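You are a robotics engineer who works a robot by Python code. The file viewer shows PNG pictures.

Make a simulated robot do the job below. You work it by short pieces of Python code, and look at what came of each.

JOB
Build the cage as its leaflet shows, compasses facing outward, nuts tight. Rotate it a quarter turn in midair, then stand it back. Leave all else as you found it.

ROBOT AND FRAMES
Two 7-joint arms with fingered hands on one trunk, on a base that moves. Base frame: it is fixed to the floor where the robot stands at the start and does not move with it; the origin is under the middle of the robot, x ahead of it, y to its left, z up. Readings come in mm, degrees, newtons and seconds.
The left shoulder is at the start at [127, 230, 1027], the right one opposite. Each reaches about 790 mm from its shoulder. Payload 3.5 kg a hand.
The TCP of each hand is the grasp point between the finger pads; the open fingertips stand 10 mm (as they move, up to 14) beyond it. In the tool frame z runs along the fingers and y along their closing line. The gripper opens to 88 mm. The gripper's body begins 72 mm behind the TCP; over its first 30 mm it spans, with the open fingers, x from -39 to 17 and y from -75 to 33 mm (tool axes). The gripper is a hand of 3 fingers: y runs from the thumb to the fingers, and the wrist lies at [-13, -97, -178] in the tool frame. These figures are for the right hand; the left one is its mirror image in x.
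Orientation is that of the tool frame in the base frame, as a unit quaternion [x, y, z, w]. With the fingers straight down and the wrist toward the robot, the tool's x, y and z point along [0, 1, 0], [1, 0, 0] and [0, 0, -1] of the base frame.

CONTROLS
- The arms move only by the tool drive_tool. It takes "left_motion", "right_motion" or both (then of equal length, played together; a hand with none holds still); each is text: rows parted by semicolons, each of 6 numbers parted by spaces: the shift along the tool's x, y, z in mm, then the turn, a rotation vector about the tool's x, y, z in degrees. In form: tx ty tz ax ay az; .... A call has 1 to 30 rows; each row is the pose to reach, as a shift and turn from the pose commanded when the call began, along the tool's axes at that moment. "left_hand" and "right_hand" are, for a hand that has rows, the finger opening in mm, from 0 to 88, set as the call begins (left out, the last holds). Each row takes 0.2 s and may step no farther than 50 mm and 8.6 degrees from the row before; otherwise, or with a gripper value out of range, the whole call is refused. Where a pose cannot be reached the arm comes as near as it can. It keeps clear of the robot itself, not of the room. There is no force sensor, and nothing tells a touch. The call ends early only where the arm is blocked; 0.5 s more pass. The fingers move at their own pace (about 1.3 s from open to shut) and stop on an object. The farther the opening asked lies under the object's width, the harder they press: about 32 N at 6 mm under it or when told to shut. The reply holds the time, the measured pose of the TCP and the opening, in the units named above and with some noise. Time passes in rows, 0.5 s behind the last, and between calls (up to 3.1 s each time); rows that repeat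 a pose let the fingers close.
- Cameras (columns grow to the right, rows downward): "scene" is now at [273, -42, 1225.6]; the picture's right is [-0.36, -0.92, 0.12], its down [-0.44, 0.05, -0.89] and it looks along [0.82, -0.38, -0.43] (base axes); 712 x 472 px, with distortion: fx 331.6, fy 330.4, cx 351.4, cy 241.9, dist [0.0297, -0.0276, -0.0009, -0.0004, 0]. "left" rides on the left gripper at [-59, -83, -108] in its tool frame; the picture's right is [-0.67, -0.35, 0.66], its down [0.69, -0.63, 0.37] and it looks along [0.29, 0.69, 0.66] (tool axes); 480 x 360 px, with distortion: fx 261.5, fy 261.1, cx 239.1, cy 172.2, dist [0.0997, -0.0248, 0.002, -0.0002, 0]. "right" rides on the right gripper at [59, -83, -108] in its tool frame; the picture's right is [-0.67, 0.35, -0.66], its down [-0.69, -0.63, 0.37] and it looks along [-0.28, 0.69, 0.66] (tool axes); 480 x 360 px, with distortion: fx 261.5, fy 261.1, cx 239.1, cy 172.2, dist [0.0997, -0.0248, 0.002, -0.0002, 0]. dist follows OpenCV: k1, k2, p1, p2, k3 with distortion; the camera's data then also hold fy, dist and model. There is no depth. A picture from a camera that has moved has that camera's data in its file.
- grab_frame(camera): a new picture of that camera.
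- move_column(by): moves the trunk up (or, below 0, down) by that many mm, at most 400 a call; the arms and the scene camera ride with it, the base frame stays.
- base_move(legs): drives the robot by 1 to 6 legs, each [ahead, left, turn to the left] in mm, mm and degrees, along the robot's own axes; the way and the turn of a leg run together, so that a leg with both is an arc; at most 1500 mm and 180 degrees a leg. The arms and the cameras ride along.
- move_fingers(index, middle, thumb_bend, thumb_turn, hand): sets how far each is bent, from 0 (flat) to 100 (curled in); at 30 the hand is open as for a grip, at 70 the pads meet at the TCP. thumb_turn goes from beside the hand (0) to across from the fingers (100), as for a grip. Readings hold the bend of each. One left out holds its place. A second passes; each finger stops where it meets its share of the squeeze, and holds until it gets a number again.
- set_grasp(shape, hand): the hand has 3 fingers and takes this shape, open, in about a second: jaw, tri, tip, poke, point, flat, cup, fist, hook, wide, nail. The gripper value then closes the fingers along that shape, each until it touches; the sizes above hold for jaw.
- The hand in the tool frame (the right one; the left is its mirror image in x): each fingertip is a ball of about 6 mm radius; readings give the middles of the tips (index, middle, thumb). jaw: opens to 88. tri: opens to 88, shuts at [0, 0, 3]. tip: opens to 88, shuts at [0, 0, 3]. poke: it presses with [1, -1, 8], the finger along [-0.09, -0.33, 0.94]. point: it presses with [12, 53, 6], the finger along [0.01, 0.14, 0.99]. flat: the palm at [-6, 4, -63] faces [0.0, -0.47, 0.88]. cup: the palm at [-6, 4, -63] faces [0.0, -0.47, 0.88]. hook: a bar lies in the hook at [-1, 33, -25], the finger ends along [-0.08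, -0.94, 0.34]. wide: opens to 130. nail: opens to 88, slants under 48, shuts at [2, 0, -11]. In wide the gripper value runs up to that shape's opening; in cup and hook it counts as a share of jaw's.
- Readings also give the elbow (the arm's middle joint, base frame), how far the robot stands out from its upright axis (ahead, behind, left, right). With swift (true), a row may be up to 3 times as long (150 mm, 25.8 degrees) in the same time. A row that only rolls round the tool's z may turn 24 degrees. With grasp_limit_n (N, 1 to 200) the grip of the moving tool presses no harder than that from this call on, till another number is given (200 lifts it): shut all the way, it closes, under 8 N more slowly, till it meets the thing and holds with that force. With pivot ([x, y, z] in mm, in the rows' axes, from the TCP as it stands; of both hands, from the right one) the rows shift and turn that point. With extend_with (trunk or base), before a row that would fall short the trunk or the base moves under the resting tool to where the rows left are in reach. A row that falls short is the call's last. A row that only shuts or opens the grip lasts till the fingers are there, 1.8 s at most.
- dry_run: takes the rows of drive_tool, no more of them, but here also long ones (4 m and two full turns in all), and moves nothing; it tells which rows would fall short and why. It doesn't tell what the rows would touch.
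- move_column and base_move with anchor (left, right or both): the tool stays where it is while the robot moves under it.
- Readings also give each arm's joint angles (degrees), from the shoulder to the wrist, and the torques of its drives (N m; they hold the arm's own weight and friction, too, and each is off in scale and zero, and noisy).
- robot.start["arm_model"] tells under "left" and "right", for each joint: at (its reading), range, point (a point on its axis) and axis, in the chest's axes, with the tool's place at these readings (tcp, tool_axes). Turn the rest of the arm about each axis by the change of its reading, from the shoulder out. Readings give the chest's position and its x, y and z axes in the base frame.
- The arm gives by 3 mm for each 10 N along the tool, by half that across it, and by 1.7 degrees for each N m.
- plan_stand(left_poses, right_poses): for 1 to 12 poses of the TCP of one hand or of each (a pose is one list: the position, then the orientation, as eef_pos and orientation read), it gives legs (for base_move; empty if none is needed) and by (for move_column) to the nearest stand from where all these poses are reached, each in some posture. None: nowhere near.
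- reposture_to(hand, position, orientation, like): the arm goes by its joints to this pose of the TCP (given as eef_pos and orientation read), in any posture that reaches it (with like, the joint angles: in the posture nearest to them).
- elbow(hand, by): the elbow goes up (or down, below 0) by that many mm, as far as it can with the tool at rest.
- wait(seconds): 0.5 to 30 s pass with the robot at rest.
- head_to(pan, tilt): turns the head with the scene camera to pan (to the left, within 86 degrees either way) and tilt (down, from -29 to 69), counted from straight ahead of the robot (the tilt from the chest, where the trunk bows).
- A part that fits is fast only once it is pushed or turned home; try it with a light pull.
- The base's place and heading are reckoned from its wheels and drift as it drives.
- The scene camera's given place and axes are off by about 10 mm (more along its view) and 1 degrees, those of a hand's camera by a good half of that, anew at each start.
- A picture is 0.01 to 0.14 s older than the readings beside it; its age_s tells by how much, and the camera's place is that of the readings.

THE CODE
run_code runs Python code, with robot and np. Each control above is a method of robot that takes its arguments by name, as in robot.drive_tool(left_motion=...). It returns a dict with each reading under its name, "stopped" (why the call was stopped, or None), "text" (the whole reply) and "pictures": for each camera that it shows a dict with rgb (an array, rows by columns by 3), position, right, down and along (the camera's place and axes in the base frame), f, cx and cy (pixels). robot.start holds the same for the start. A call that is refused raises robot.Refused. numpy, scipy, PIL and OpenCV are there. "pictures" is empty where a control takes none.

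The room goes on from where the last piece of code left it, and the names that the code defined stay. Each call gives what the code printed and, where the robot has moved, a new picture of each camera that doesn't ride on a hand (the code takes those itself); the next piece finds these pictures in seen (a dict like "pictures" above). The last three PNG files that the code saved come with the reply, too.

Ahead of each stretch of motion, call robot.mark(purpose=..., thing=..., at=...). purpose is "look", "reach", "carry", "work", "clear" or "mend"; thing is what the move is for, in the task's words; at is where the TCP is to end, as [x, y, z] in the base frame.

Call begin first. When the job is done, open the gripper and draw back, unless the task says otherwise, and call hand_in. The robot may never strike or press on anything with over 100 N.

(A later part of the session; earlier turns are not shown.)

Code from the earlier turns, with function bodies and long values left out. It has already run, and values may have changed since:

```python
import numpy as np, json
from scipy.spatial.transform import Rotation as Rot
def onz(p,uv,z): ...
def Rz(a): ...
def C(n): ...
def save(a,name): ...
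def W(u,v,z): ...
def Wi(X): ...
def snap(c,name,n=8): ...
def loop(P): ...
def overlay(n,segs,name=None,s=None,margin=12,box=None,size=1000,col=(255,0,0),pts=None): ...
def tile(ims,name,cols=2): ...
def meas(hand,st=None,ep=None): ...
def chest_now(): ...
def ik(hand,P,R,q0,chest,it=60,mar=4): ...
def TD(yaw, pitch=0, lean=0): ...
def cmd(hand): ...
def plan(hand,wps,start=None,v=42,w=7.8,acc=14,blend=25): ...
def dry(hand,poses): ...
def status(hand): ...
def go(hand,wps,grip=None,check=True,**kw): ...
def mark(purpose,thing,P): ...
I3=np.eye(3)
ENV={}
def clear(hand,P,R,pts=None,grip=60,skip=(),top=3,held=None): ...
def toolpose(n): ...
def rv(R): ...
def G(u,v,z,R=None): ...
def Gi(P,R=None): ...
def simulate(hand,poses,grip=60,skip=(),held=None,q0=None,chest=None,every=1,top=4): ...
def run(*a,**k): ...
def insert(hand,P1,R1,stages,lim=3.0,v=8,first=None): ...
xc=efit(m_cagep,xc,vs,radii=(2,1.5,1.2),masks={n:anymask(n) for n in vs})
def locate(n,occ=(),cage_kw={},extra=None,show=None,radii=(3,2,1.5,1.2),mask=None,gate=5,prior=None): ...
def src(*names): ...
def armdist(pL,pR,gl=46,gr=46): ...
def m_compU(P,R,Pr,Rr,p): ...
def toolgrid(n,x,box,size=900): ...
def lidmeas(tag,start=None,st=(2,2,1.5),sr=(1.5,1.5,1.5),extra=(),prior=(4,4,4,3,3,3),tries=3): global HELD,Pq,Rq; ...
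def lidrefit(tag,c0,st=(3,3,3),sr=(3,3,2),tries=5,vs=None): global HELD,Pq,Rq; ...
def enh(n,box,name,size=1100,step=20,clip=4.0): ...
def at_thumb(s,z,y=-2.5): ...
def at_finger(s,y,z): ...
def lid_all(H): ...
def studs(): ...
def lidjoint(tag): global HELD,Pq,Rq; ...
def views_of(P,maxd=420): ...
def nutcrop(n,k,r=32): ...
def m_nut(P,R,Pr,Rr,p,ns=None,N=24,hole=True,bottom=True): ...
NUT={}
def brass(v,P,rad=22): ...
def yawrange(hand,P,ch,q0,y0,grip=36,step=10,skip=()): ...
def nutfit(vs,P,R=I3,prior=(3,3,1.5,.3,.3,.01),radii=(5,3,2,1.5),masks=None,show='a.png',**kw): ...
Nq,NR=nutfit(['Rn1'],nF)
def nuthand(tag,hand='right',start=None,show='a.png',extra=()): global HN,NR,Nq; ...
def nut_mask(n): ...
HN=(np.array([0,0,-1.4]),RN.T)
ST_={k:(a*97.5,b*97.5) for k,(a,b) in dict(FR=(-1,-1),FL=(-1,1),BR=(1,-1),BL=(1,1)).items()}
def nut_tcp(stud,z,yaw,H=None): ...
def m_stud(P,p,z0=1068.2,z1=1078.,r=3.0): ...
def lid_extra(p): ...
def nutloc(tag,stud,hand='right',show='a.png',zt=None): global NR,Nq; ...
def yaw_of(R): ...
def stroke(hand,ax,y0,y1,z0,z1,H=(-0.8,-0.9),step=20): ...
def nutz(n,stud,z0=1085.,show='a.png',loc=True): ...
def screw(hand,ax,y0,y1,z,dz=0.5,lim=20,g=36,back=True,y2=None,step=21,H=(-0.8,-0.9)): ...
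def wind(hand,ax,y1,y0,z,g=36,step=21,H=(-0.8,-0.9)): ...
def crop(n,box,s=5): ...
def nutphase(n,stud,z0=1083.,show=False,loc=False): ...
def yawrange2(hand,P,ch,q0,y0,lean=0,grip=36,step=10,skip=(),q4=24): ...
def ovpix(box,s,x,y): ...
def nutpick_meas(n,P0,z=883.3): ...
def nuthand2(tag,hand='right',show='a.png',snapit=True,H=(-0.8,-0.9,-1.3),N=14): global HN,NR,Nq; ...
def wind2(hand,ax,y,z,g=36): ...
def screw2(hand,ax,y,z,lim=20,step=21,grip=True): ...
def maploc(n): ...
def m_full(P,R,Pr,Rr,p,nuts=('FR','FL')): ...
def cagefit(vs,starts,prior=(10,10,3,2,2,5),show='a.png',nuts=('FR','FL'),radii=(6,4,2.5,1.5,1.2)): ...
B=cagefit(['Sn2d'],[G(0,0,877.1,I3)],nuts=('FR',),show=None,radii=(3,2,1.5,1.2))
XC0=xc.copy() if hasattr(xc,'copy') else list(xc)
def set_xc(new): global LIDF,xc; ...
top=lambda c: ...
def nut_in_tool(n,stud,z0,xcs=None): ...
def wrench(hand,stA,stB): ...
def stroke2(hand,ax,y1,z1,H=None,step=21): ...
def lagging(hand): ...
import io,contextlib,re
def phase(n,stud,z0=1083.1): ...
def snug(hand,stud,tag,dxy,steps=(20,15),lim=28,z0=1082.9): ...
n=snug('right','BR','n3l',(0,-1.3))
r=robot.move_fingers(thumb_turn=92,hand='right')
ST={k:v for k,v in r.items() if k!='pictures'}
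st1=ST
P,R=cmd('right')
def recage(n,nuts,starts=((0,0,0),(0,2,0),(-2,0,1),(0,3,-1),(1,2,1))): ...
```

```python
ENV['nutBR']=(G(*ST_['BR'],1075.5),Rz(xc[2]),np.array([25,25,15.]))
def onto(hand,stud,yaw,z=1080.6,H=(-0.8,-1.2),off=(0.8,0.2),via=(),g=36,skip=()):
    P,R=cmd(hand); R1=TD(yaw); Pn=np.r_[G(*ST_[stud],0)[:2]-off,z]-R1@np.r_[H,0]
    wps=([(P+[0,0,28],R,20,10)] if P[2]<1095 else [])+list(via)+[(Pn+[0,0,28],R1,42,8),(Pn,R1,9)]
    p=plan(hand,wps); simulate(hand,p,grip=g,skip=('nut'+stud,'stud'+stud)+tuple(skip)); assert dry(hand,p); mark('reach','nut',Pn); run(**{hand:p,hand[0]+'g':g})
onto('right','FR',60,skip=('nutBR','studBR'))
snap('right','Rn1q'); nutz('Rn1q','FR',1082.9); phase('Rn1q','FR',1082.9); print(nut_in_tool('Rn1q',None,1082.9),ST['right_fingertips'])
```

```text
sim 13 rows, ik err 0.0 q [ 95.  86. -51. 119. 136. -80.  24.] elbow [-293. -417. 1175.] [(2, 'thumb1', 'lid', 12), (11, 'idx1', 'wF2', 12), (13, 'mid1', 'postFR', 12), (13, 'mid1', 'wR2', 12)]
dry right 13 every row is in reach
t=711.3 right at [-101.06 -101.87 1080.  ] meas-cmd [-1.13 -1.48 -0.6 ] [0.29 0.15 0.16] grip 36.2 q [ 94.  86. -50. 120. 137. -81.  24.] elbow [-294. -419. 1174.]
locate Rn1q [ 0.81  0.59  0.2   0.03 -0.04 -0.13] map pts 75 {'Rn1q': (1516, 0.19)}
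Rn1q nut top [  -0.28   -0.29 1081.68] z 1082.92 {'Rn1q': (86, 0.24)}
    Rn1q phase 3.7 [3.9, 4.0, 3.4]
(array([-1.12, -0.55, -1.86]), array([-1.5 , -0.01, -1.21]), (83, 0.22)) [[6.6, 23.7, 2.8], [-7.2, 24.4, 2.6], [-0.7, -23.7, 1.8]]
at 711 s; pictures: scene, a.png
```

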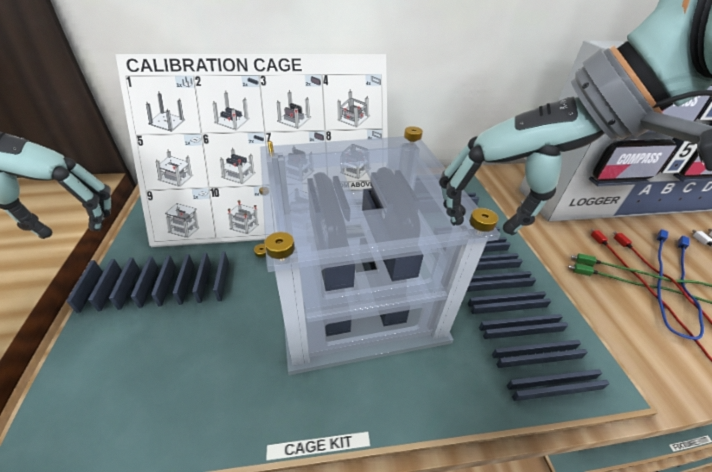

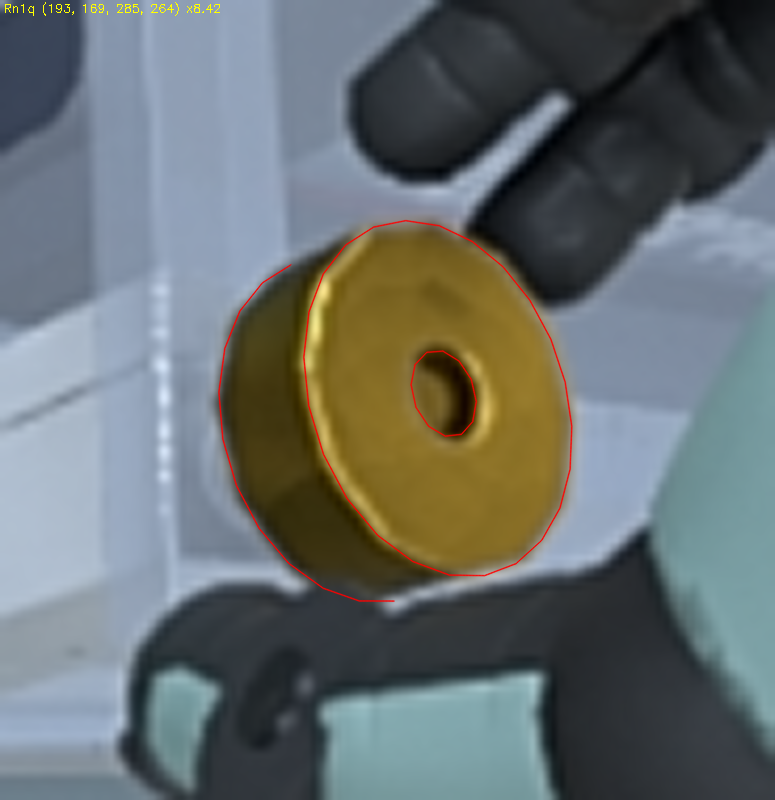

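```python
def thumbpush(stud,tag,tt=93,g=38):
    global ST
    mark('work','nut',cmd('right')[0]); r=robot.move_fingers(thumb_turn=tt,hand='right'); ST={k:v for k,v in r.items() if k!='pictures'}; st1=ST
    Pm,Rm=meas('right'); print('push',r['stopped'],ST['right_fingertips'],ST['right_bend'],ST['right_joint torques'][4:],'give',Rm.T@(Pm-cmd('right')[0])); snap('right','R'+tag+'p')
    P,R=cmd('right'); mark('clear','nut',P); run(right=[(P,R)]*2,rg=g,grasp_limit_n=20,quiet=True); wrench('right',st1,ST); snap('right','R'+tag); snap('scene','S'+tag); maploc('S'+tag)
n=snug('right','FR','n1r',(-0.6,0.6),steps=(30,),lim=31); F=np.array(ST['right_fingertips'])
if F[:2,1].min()>7.5 and F[2,0]<1: thumbpush('FR','n1s')
recage('Sn1s',('FR','FL','BR'),starts=((0,0,0),(1,1,.5))); i1=nutz('Rn1s','FR',1082.9,show=None); phase('Rn1s','FR',1082.9); tile([crop(n,(170,160,310,290),4),crop('Rn1sp',(170,160,310,290),4),i1],'a.png',3)
```

```text
snug give [ 2.93 -1.44  0.71] turn give 0.35 tq [-1.85, -1.31, 0.04] w 15.7 [[5.1, 10.5, 3.2], [-13.6, 12.3, 2.3], [-0.4, -14.6, 0.6]] [66.0, 65.0, 60.0, 100.0]
    Rn1r0 phase 1.1 [1.0, 1.3, 1.2]
push None [[6.1, 8.0, 1.4], [-7.3, 9.0, 0.3], [14.6, 15.6, -13.1]] [70.0, 69.0, 76.0, 93.0] [1.13, -1.03, 0.01] give [-0.6   3.77  1.79]
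dt [ 0.63  1.3   0.13  1.    1.35 -1.31 -0.07] wrench (tool) [ -2.35 -15.39  -3.64   0.04   0.01   0.15] sd 0.07
maploc Sn1s [ 0.03 -0.05  0.17 -0.    0.   -0.  ] 293
1411 [-10.85   3.73 877.93] [ 0.   -0.05  5.22] {'Sn1s': (1919, 0.18)}
1408 [-10.85   3.73 877.92] [ 0.   -0.04  5.22] {'Sn1s': (1915, 0.18)}
xc [-11.12   4.07   5.34   1.23] change [-0.11 -0.43  0.02  0.  ]
locate Rn1s [ 2.02 -0.12 -0.17 -0.06 -0.08 -0.03] map pts 66 {'Rn1s': (1512, 0.24)}
Rn1s nut top [  -0.49   -0.13 1082.14] z 1083.37 {'Rn1s': (88, 0.24)}
    Rn1s phase 1.9 [1.8, 1.4, 2.3]
at 717 s; pictures: scene
```

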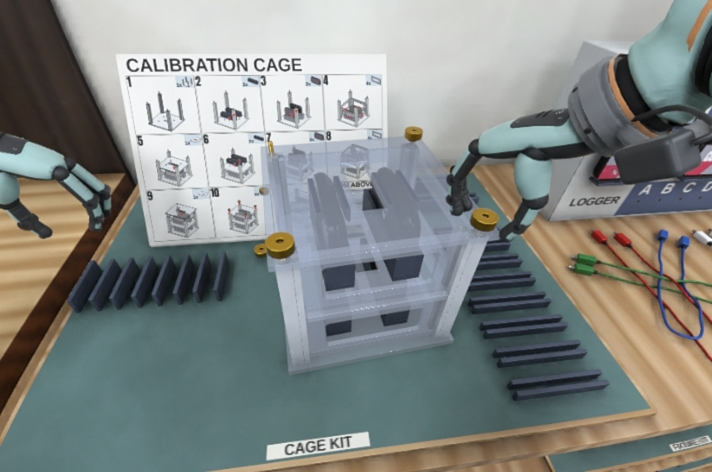

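```python
snap('scene','Sn4'); maploc('Sn4')
vs=['Rn2i','Rn2m','Sn3d']; a,b=nutfit(vs,np.array([89,152,883.3]),prior=(4,4,.3,.3,.3,.01),masks={v:nut_mask(v) for v in vs},show='a.png'); NUT['nL']=a
print(ENV['lid'],ENV['base'],G(111,111,0)); ch=chest_now(); qL=np.array(ST['left_joint angles']); res=[]
for y in range(-100,61,10):
    for pit in(-15,-8,0,8,15):
        for ln in(-12,-6,0,6):
            R=TD(y,pit,ln); P=a-[0,0,1.4]; q,e1,e2,pts=ik('left',P,R,qL,ch,it=40)
            if e1<1 and q[3]>20:
                c=min(clear('left',P+[0,0,dz],R,pts+[0,0,dz],34,('table',),top=1)[0] for dz in(0,15)); res.append((c[0]-abs(pit)*.3-abs(ln)*.3,y,pit,ln,c,round(q[3])))
for r_ in sorted(res,reverse=True)[:14]: print(r_)
print([ (r_[1],r_[4]) for r_ in res if r_[2]==0 and r_[3]==0])
```

```text
maploc Sn4 [ 0.03 -0.05  0.17 -0.    0.   -0.  ] 286
nut [ 89.24 151.88 883.29] [-0.02 -0.26  0.  ] {'Rn2i': (90, 0.13), 'Rn2m': (86, 0.13), 'Sn3d': (92, 0.25)}
(array([ -11.29,    3.46, 1065.07]), array([[-0.99,  0.1 , -0.  ],
       [-0.1 , -0.99, -0.  ],
       [-0.  , -0.  ,  1.  ]]), array([222., 222.,   8.])) (array([-11.27,   1.69, 873.8 ]), array([[ 1.  , -0.09,  0.  ],
       [ 0.09,  1.  ,  0.  ],
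       [ 0.  ,  0.  ,  1.  ]]), array([222, 222,  10])) [ 89.06 124.92   1.23]
(5.0, -50, 0, 0, (5, 'idx0', 'postBL'), 81)
(4.2, -50, 0, -6, (6, 'mid1', 'leaflet'), 85)
(3.4000000000000004, -50, 0, -12, (7, 'mid1', 'leaflet'), 88)
(3.2, -40, 0, -6, (5, 'mid1', 'leaflet'), 89)
(3.0, -30, 0, 0, (3, 'mid1', 'leaflet'), 88)
(3.0, -40, 0, 0, (3, 'mid1', 'leaflet'), 85)
(2.6, -50, -8, 0, (5, 'mid1', 'leaflet'), 75)
(2.4000000000000004, -40, 0, -12, (6, 'mid1', 'leaflet'), 93)
(2.2, -30, 0, -6, (4, 'mid1', 'leaflet'), 92)
(2.2, -50, 0, 6, (4, 'mid1', 'leaflet'), 76)
(2.2, -60, 0, -6, (4, 'idx0', 'postBL'), 79)
(2.0, -20, 0, 0, (2, 'mid1', 'leaflet'), 89)
(2.0, -60, 0, 0, (2, 'idx0', 'postBL'), 76)
(1.8000000000000003, -50, -8, -6, (6, 'mid1', 'leaflet'), 79)
[(-100, (-3, 'idx0', 'postBL')), (-90, (-6, 'idx0', 'postBL')), (-80, (-6, 'idx0', 'postBL')), (-70, (-1, 'idx0', 'postBL')), (-60, (2, 'idx0', 'postBL')), (-50, (5, 'idx0', 'postBL')), (-40, (3, 'mid1', 'leaflet')), (-30, (3, 'mid1', 'leaflet')), (-20, (2, 'mid1', 'leaflet')), (-10, (-13, 'cam', 'wL2')), (0, (-12, 'cam', 'wL2')), (10, (-20, 'wrist', 'lid')), (20, (-37, 'wrist', 'lid')), (30, (-47, 'wrist', 'lid')), (40, (-47, 'wrist', 'lid')), (50, (-47, 'wrist', 'lid')), (60, (-47, 'wrist', 'lid'))]
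at 717 s; pictures: a.png
```

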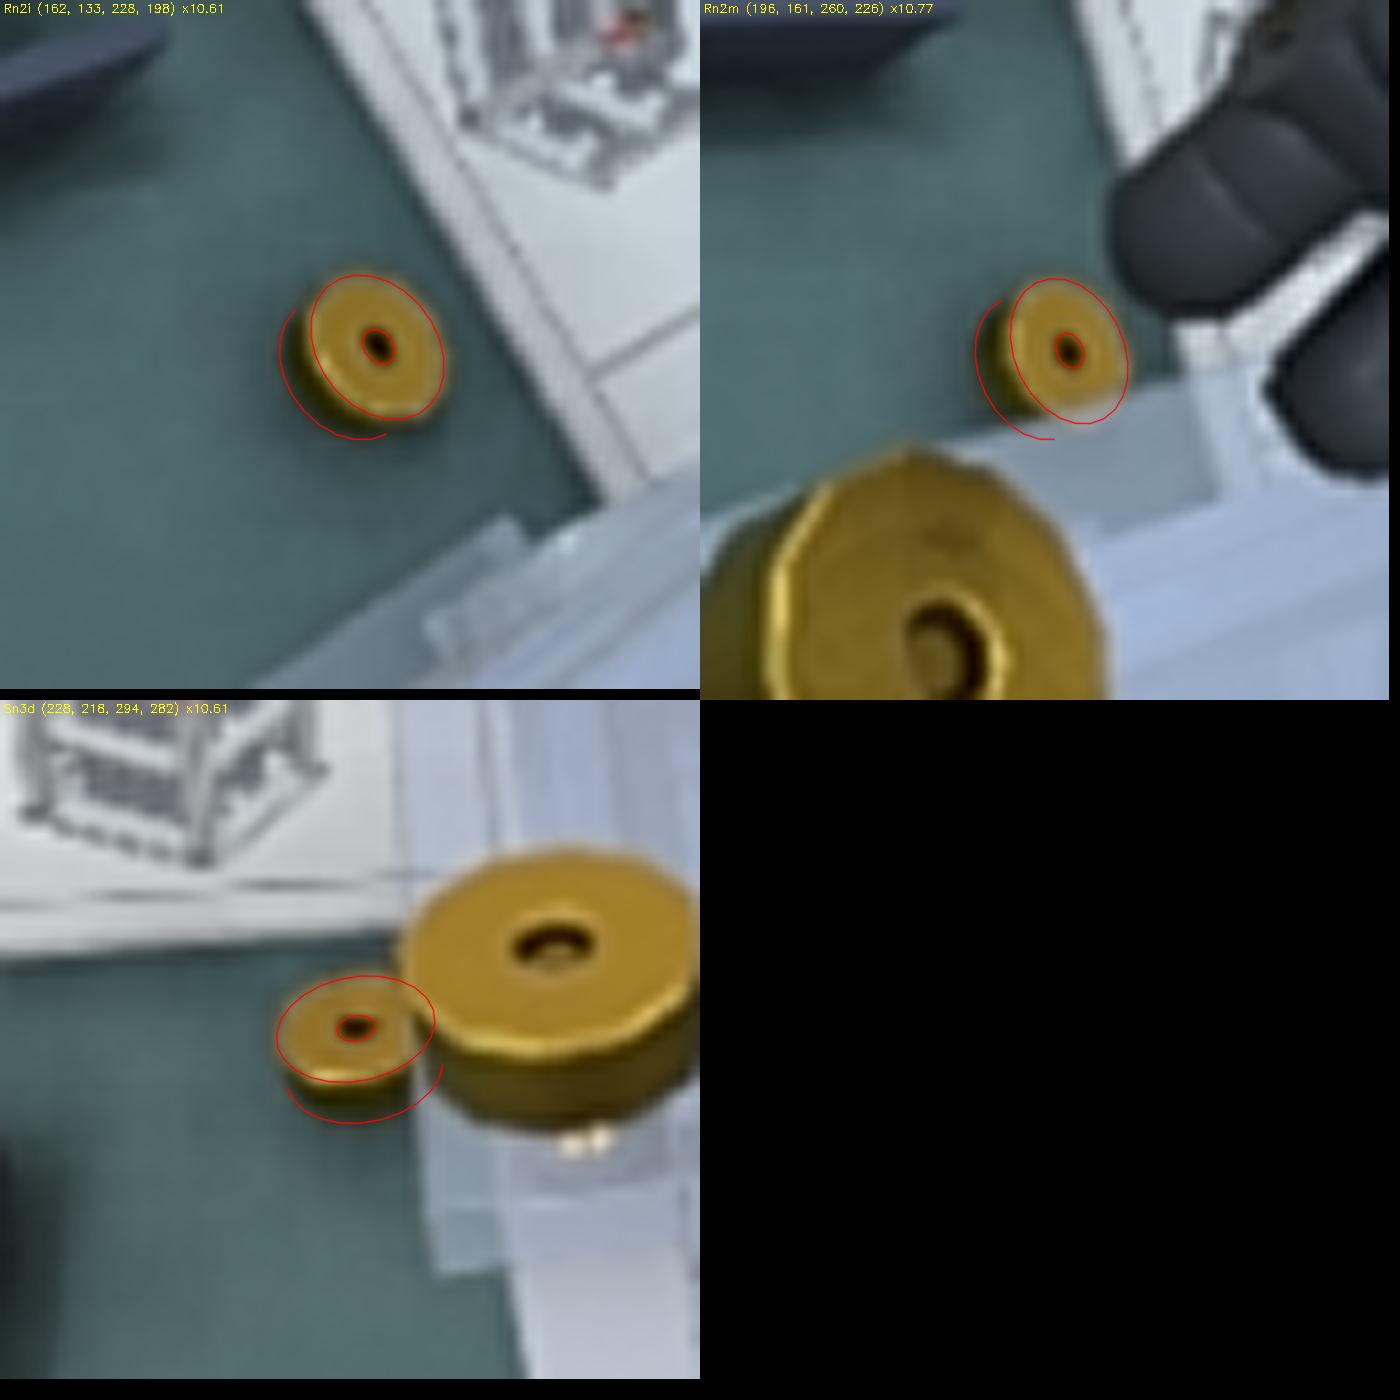

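```python
p=C('Rn2i'); print([np.round(Wi(onz(p,np.array(uv,float),W(0,0,898)[2]))) for uv in((177,136),(126,153),(46,17),(108,21))])
ENV['stand']=(np.array([34,295,883.]),I3,np.array([76,215,31.]))
save(overlay('Rn2i',sum(([(W(*a),W(*b))] for a,b in loop([np.array([34+sx*38,295+sy*107.5,898.]) for sx,sy in((1,1),(1,-1),(-1,-1),(-1,1))])),[]),box=(0,0,260,220),size=1000),'a.png')
RL=TD(-48); hov=NUT['nL']+[-2,3,30]
pl=plan('left',[(np.array([72,195,965.]),RL,42,30),(hov,RL)]); q=simulate('left',pl,grip=60); dry('left',pl)
simulate('left',[(NUT['nL']+[0,0,d],RL) for d in(20,10,0,-2)],grip=33,q0=q,skip=('table',))
P,R=cmd('right'); pr=plan('right',[(P+[0,0,30],R,20,10),(np.array([-85,-190,1130.]),TD(40))]); simulate('right',pr,grip=38,skip=('nutFR','studFR')); dry('right',pr)
```

```text
[array([ 71., 206., 898.]), array([-18., 206., 898.]), array([-11., 399., 898.]), array([ 72., 401., 898.])]
sim 9 rows, ik err 0.0 q [ 80.  46. -50.  83.  97. -76.  23.] elbow [-172.  431. 1039.] [(6, 'thumb1', 'stand', 8), (7, 'idx0', 'deck', 8), (7, 'idx0', 'postBL', 8), (15, 'mid1', 'leaflet', 8)]
dry left 9 every row is in reach
sim 4 rows, ik err 0.0 q [ 77.  44. -51.  82.  94. -73.  21.] elbow [-174.  427. 1022.] [(5, 'mid1', 'leaflet', 3), (6, 'idx0', 'deck', 0), (6, 'idx0', 'postBL', 0), (7, 'thumb1', 'stand', 3)]
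sim 6 rows, ik err 0.0 q [ 99.  97. -52. 113. 140. -88.  32.] elbow [-350. -436. 1195.] [(14, 'idx1', 'lid', 0), (23, 'mid1', 'wR2', 0), (24, 'idx1', 'postFR', 0), (27, 'idx1', 'wF2', 0)]
dry right 6 every row is in reach
at 717 s; pictures: scene, a.png
```

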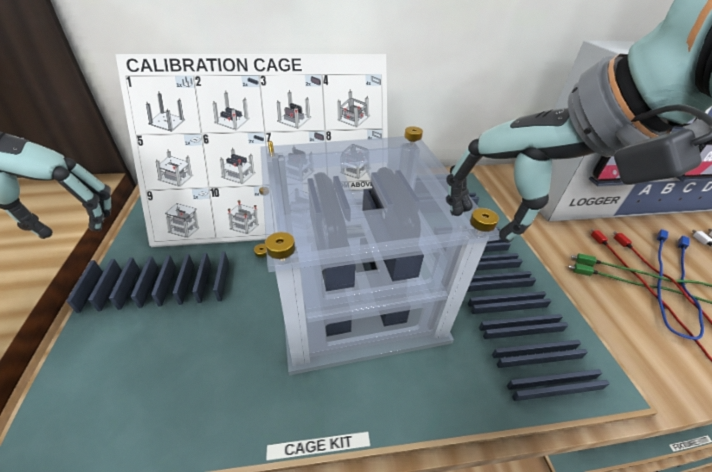

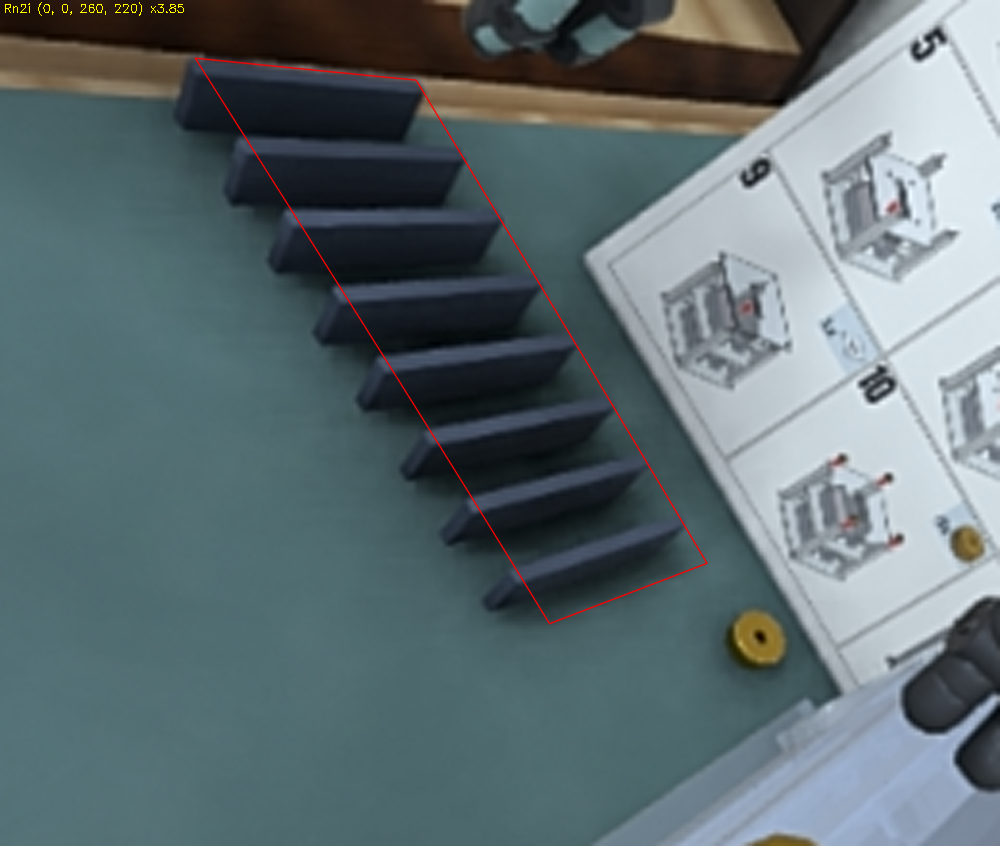

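```python
ENV['stand']=(np.array([34,303,883.]),I3,np.array([76,200,31.]))
mark('reach','nut',hov); r=robot.set_grasp(shape='tri',hand='left'); ST={k:v for k,v in r.items() if k!='pictures'}; print(r['stopped'],ST['left_shape'],ST['left_gripper_width'])
run(left=pl,right=pr,lg=33); snap('left','Ln4a'); snap('scene','Sn4a')
aL,i2=nutpick_meas('Ln4a',NUT['nL']); print(toolpose('Ln4a')[0],ST['left_fingertips']); tile([i2,crop('Ln4a',(100,60,420,340),2.6)],'a.png',2)
```

```text
None tri 83.2
t=721.2 left at [ 86.69 153.67 913.7 ] meas-cmd [-0.54 -1.21  0.41] [ 0.22  0.07 -0.1 ] grip 32.7 q [ 80.  46. -50.  84.  98. -77.  24.] elbow [-175.  432. 1040.]
t=721.2 right at [ -86.06 -190.96 1128.6 ] meas-cmd [-1.06 -0.96 -1.4 ] [ 0.15 -0.21  0.05] grip 39.5 q [ 98.  98. -51. 114. 140. -88.  33.] elbow [-353. -440. 1193.]
Ln4a free fit [ 87.59 151.66 884.66] (85, 0.15) on z [ 88.64 151.39 883.3 ]
[ 85.9  152.99 914.03] [[-6.8, 22.2, 3.8], [7.0, 23.1, 3.2], [0.5, -23.1, 2.4]]
at 721 s; pictures: scene, a.png
```

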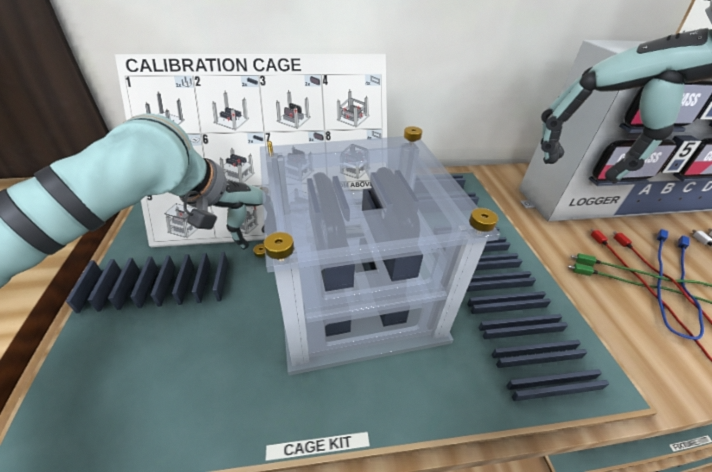

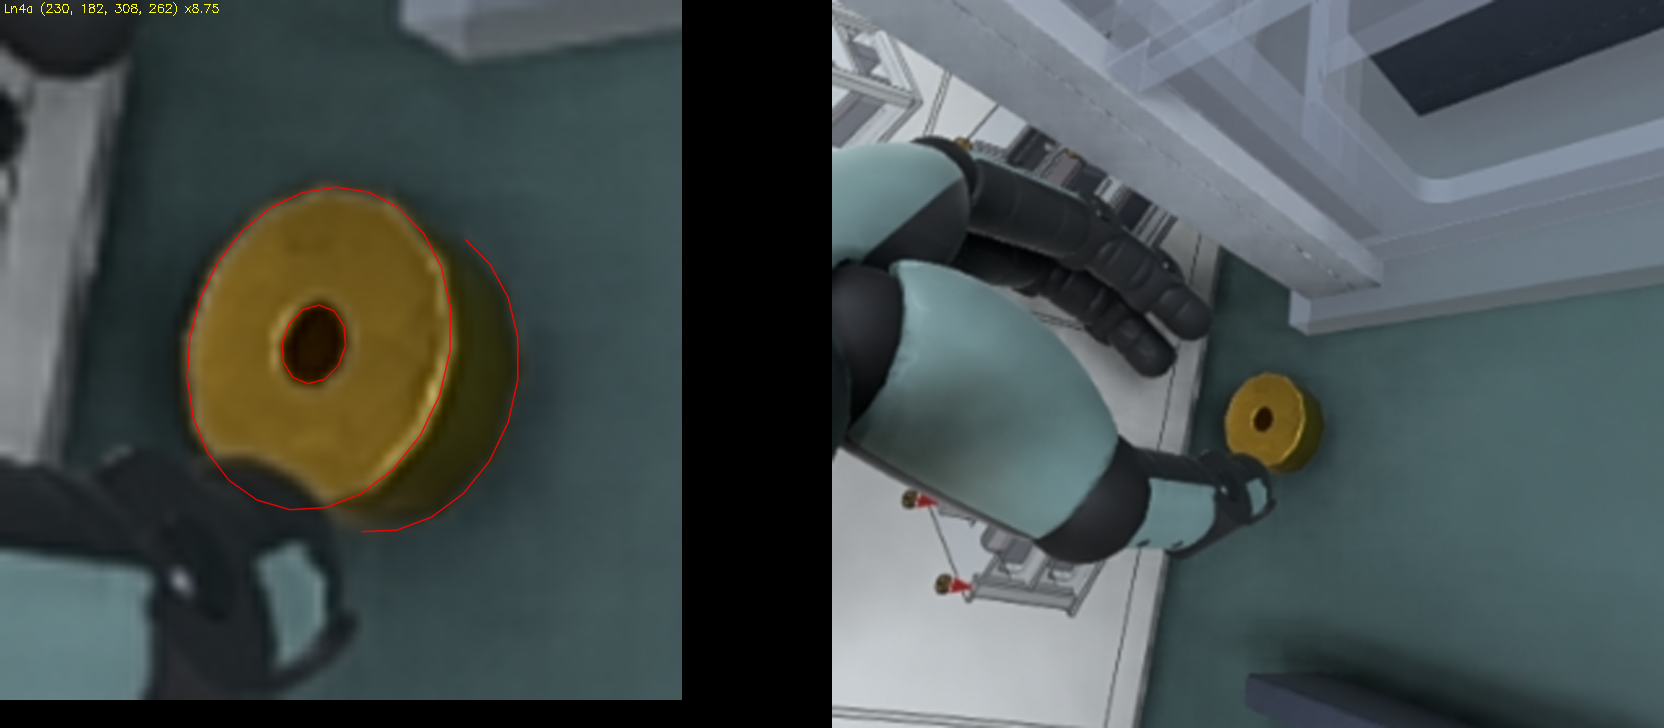

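```python
NL=np.array([88.2,151.5,883.8]); T=NL-RL@np.array([0.3,-0.3,-1.3]); off=toolpose('Ln4a')[0]-cmd('left')[0]; Pc=T-np.r_[off[:2]*.6,0.5]; print(T,off)
mark('reach','nut',Pc); go('left',[(Pc+[0,0,18],RL,12,5),(Pc,RL,10)],check=False)
nuthand2('n4b',hand='left',H=(-0.3,-.3,-1.3))
```

```text
[ 88.18 151.08 882.5 ] [-1.33 -1.88  0.74]
t=722.5 left at [ 89.45 152.33 882.6 ] meas-cmd [0.48 0.12 0.6 ] [ 0.22  0.07 -0.1 ] grip 32.7 q [ 77.  45. -51.  83.  94. -74.  22.] elbow [-174.  432. 1022.]
nut top in tool [ 0.31  0.09 -0.87] axis tilt (x,y) deg [-1.1  -1.22] (90, 0.13) tips [[-6.8, 22.2, 3.8], [7.0, 23.1, 3.2], [0.5, -23.1, 2.4]]
at 722 s; pictures: scene, a.png
```

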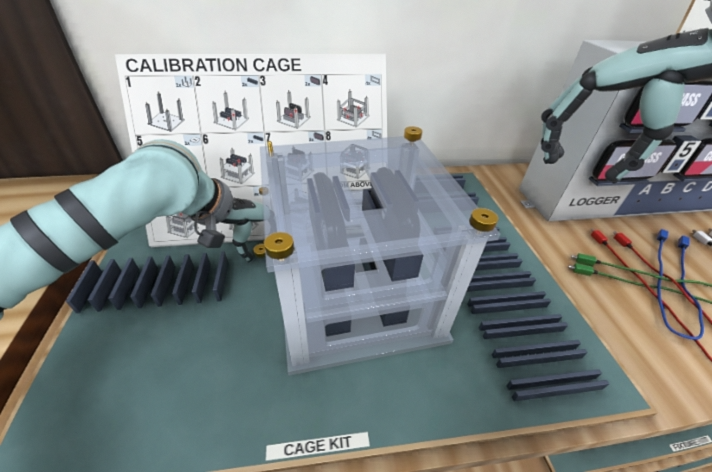

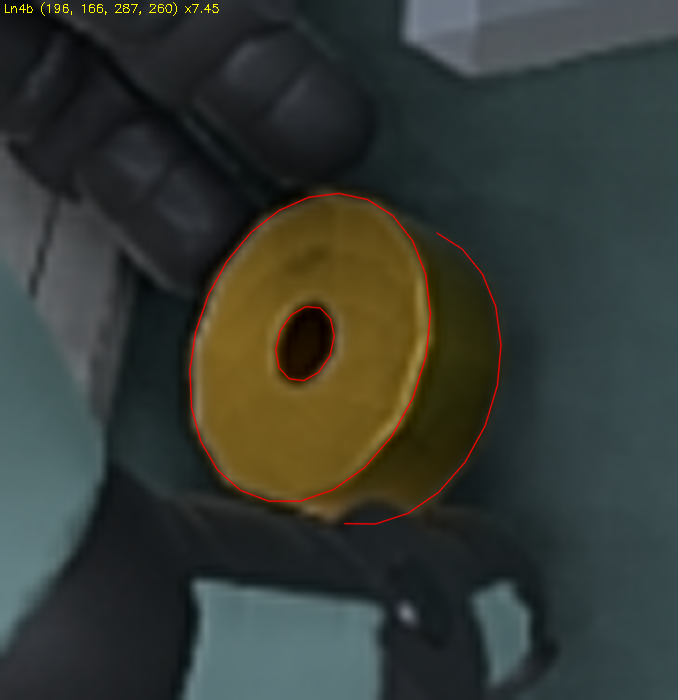

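```python
P,R=cmd('left'); P=P-[0,0,.4]; mark('reach','nut',P)
run(left=[(P,R)]*3,lg=0,grasp_limit_n=18,quiet=True); print(ST['left_gripper_width'],ST['left_fingertips'])
P1=P+[-3,12,45]; mark('carry','nut',P1); go('left',[(P+[0,0,15],R,15,8),(P1,R,25)],check=False)
nuthand2('n4c',hand='left')
print(G(*ST_['BL'],1083),yawrange2('left',G(*ST_['BL'],1083),chest_now(),np.array(ST['left_joint angles']),-20,step=5,skip=('lid','studBL','postBL'),q4=26))
Ph,Rh=nut_tcp('BL',1099.5,58); print(Ph)
p=plan('left',[(np.array([80,185,1075.]),TD(-45),42,30),(Ph+[0,35,22],TD(-15),42,20),(Ph+[0,0,14],TD(45),42,10),(Ph,Rh)])
q=simulate('left',p,grip=14); dry('left',p); print(armdist.__doc__); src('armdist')
```

```text
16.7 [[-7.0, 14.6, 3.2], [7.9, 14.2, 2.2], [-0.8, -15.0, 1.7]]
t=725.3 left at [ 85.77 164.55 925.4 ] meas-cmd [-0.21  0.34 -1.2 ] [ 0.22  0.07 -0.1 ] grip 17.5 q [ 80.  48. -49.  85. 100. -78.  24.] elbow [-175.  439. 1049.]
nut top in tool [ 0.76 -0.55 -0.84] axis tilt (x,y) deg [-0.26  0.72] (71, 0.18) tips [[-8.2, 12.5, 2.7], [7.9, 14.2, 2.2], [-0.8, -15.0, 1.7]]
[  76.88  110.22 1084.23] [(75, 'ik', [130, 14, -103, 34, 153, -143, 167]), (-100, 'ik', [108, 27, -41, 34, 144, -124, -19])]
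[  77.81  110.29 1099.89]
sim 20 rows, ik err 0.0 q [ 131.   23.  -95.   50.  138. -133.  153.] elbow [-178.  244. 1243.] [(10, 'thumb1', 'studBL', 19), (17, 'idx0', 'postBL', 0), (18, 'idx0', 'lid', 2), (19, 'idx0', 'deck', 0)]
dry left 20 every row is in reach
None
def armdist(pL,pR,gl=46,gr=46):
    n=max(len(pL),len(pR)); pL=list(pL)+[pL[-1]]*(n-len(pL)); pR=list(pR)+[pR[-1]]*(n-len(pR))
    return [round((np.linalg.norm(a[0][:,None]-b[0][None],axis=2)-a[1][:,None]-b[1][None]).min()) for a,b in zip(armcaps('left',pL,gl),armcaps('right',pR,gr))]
at 725 s; pictures: scene, a.png
```

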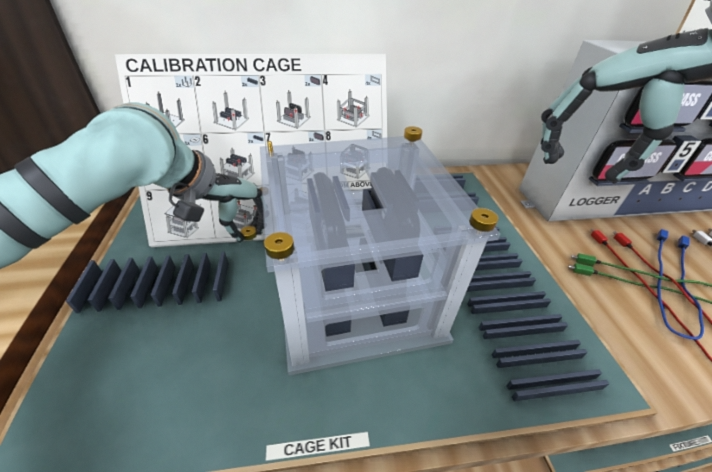

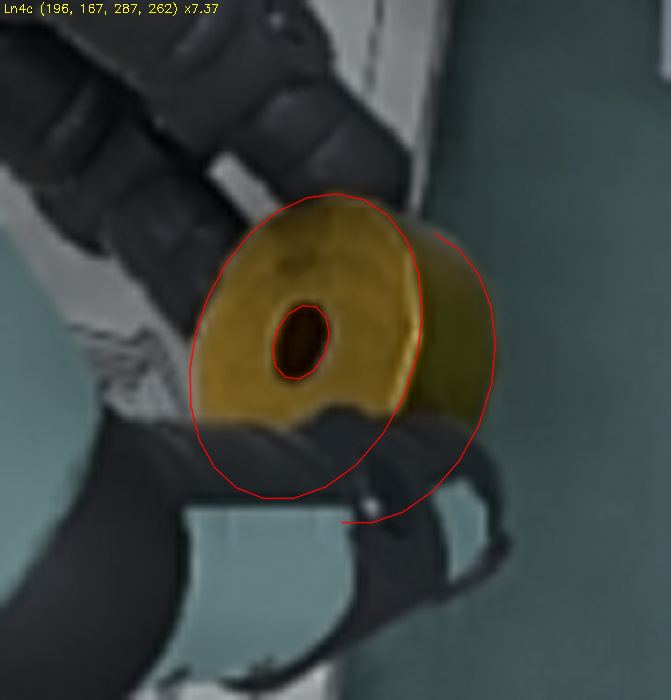

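```python
Ph,Rh=nut_tcp('BL',1099.5,66)
p=plan('left',[(np.array([80,185,1075.]),TD(-45),42,30),(Ph+[0,35,22],TD(-15),42,20),(Ph+[0,0,14],TD(50),42,10),(Ph,Rh)])
assert dry('left',p); print(min(armdist(p,[cmd('right')])))
mark('carry','nut',Ph); run(left=p)
nuthand2('n4d',hand='left',H=HN[0]*[-1,1,1],show=None); nutloc('n4d','BL',hand='left')
snap('scene','Sn4d'); locate('Sn4d',[],extra=lid_extra)
a,b=nutfit(['Ln4d','Sn4d'],Nq,NR,prior=(3,3,3,2,2,.01),radii=(3,2,1.5),masks={v:nut_mask(v) for v in('Ln4d','Sn4d')},show='b.png'); print(Gi(a)-[*ST_['BL'],0],a[2])
```

```text
dry left 21 every row is in reach
179
t=730.0 left at [  78.81  109.39 1100.7 ] meas-cmd [ 1.02 -1.03  0.81] [ 0.25  0.05 -0.02] grip 15.4 q [ 133.   20. -100.   44.  146. -137.  159.] elbow [-182.  225. 1241.]
nut top in tool [ 1.77 -0.45 -0.67] axis tilt (x,y) deg [1.72 3.1 ] (57, 0.22) tips [[-6.4, 11.4, 3.2], [8.2, 13.8, 3.2], [0.5, -15.7, 2.2]]
locate Ln4d [ 1.29 -2.1  -0.06 -0.09 -0.05  0.01] map pts 54 {'Ln4d': (641, 0.27)}
tool shift by locating [ 2.18 -0.22 -0.03] | nut top [   1.02    0.57 1100.83] bottom [   0.98   -0.28 1085.85] axis [-0.16  3.24]
locate Sn4d [-0.29 -0.2   0.08 -0.02  0.02 -0.01] map pts 236 {'Sn4d': (1820, 0.18)}
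nut [  76.76  111.12 1101.16] [ -1.11  -3.12 -24.28] {'Ln4d': (64, 0.51), 'Sn4d': (91, 0.25)}
[  -0.03    0.91 1099.93] 1101.1644419800039
at 730 s; pictures: scene, a.png, b.png
```

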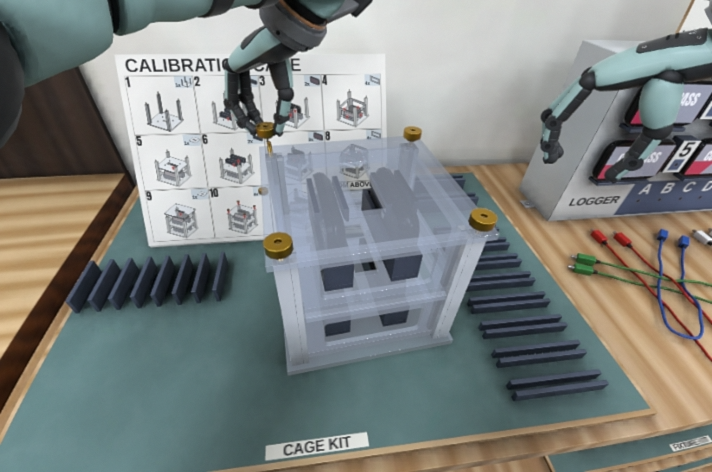

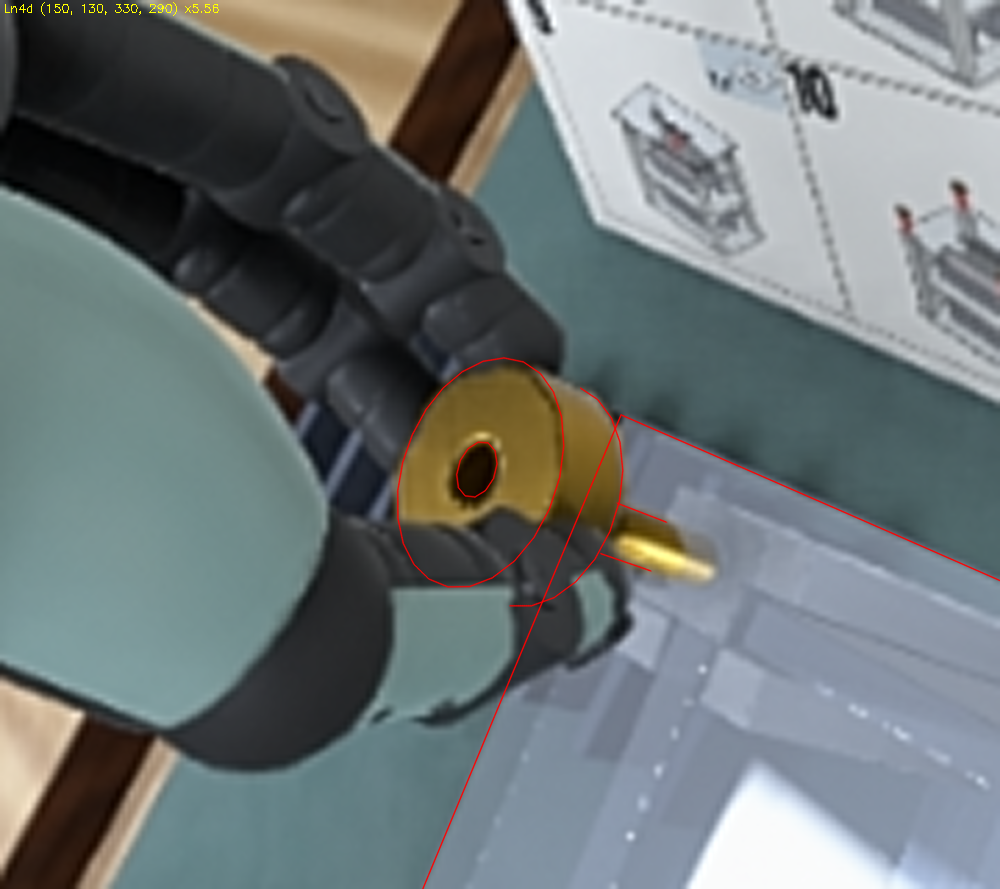

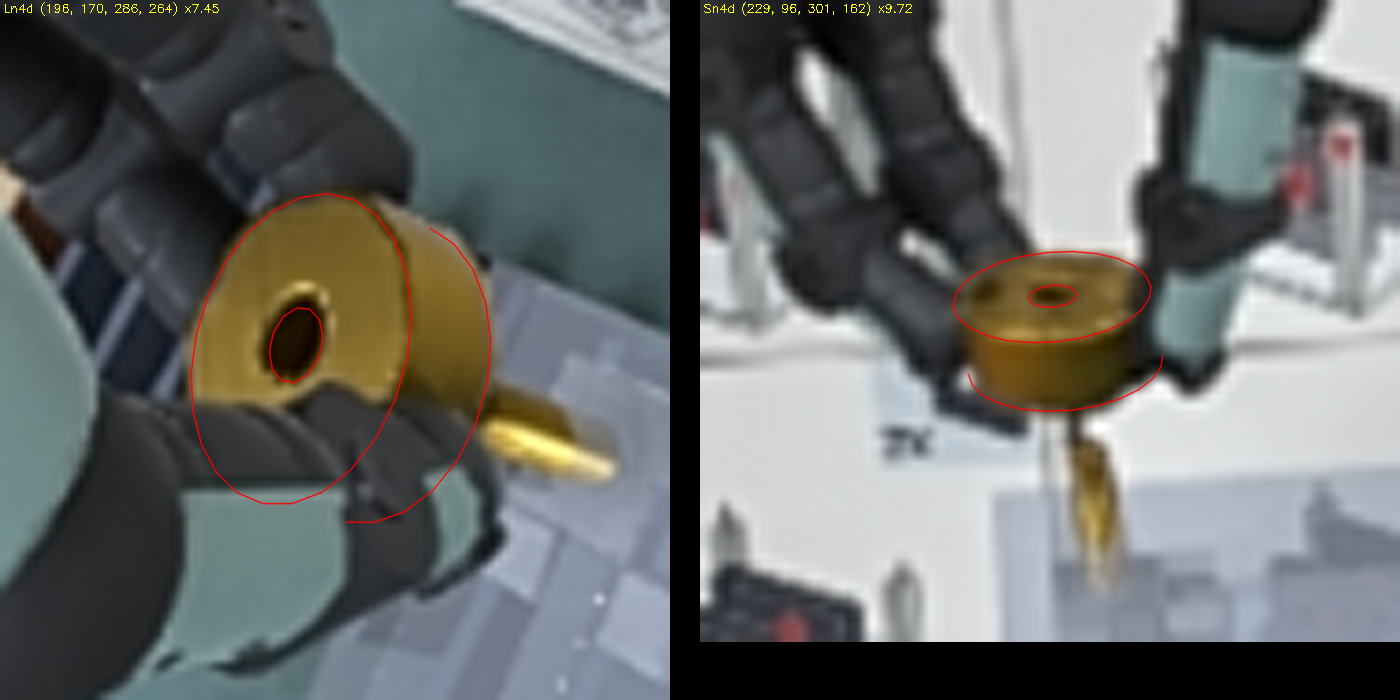

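```python
err=Rz(xc[2])@np.array([0.5,0.5,0]); P,R=cmd('left'); P1=P-err; d=1101.5-1086.9; mark('carry','nut',P1-[0,0,d])
print(insert('left',P1,R,[d-4,d+0.7],lim=3.0,v=6))
nuthand2('n4e',hand='left',H=HN[0]*[-1,1,1],show=None); nutloc('n4e','BL',hand='left')
```

```text
down 10.599999999999909: give [ 0.87 -0.52  0.81] F [ 1.17 -0.75 -0.08]
  down 15.299999999999908: give [ 0.62 -0.08  1.41] F [ 1.44 -0.29 -2.87]
True
nut top in tool [ 1.34 -1.88 -1.18] axis tilt (x,y) deg [-1.98  2.52] (70, 0.26) tips [[-6.4, 11.4, 3.2], [5.9, 14.6, 3.3], [-0.3, -15.7, 1.0]]
locate Ln4e [ 0.55 -0.53  0.04 -0.02  0.02 -0.04] map pts 62 {'Ln4e': (645, 0.25)}
tool shift by locating [ 0.73 -0.2  -0.26] | nut top [  -0.11   -0.95 1086.28] bottom [  -0.86   -1.15 1071.3 ] axis [2.74 1.03]
at 731 s; pictures: scene, a.png
```

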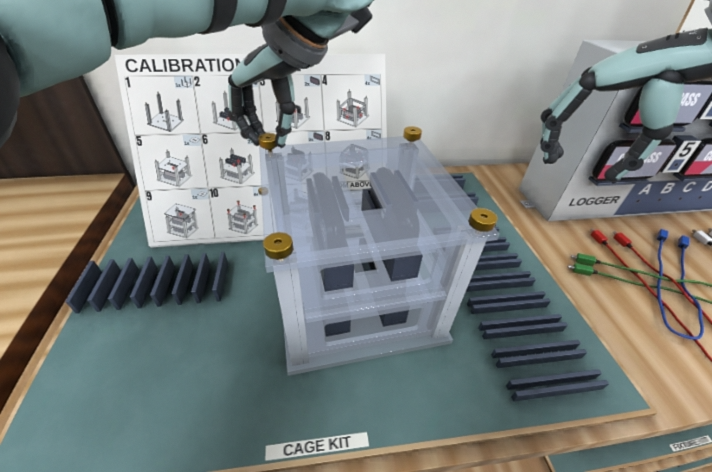

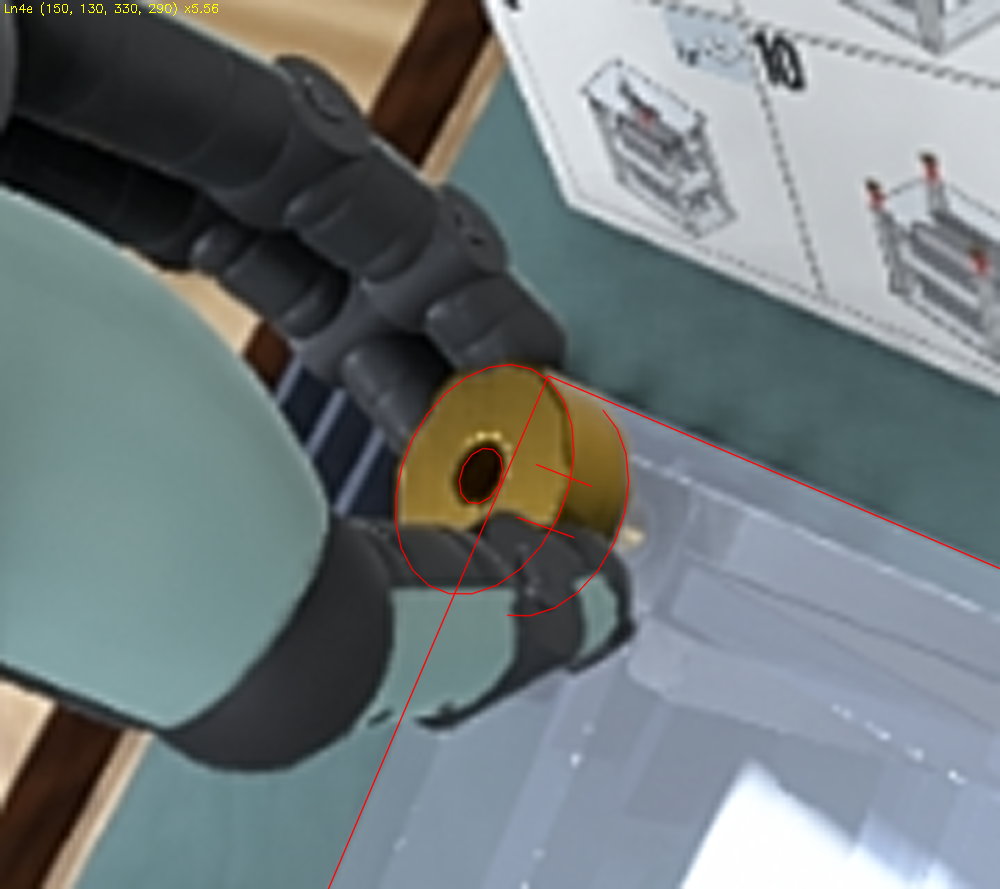

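```python
P,R=cmd('left'); Hh=np.array([1.2,-1.4]); A0=P+R@np.r_[Hh,0]; AX4=G(*ST_['BL'],0)-[0.6,0.0,0]; print(A0,AX4,P)
p=stroke('left',(A0+AX4)/2,66,-92,P[2]-0.8,P[2]-2.2,H=Hh,step=20)
assert dry('left',p); mark('work','nut',p[-1][0]); run(left=p); print(ST['left_joint torques'],ST['left_fingertips'],ST["left joints allow a turn about the tool's z of"])
snap('left','Ln4e2'); nutz('Ln4e2','BL',1086.3,show=None); print(nut_in_tool('Ln4e2',None,1086.3))
HS=(-0.5,-1.0)
wind2('left',AX4,68,1084.5); status('left'); print(ST["left joints allow a turn about the tool's z of"]); snap('left','Ln4f'); nutz('Ln4f','BL',1086.3); phase('Ln4f','BL',1086.3); print(nut_in_tool('Ln4f',None,1086.3))
```

```text
[  75.67  109.08 1084.59] [ 76.28 110.22   1.23] [  77.34  109.87 1084.59]
dry left 8 every row is in reach
t=733.2 left at [  75.25  108.2  1084.7 ] meas-cmd [ 0.52 -0.1   2.31] [-0.34  0.03  0.04] grip 16.1 q [ 104.   32.  -42.   48.  140. -115.  -11.] elbow [-143.  334. 1143.]
[15.07, 3.52, 1.49, 1.52, 0.07, -0.01, 0.0] [[-6.4, 11.4, 3.2], [6.9, 12.9, 3.7], [-0.3, -15.7, 1.0]] [10.0, -170.0]
locate Ln4e2 [-1.2   0.27  1.18 -0.12  0.09 -0.09] map pts 14 {'Ln4e2': (1532, 0.19)}
Ln4e2 nut top [  -0.29    0.22 1086.19] z 1087.42 {'Ln4e2': (65, 0.25)}
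(array([ 1.32, -2.48, -3.1 ]), array([ 2.39, -0.98, -1.29]), (65, 0.24))
t=736.3 left at [  78.46  110.64 1085.3 ] meas-cmd [ 1.35 -0.33  0.8 ] [ 0.22 -0.06  0.05] grip 36.3 q [ 132.   20. -102.   45.  147. -136.  162.] elbow [-181.  226. 1239.]
[170.0, -10.0]
locate Ln4f [ 0.09 -0.6  -0.2  -0.1  -0.1  -0.07] map pts 43 {'Ln4f': (780, 0.19)}
Ln4f nut top [   0.43   -0.11 1085.32] z 1086.55 {'Ln4f': (87, 0.31)}
    Ln4f phase 19.2 [17.0, 22.8, 18.8]
(array([ 1.45, -2.16, -1.24]), array([ 1.76, -1.72, -0.69]), (87, 0.24))
at 736 s; pictures: scene, a.png
```

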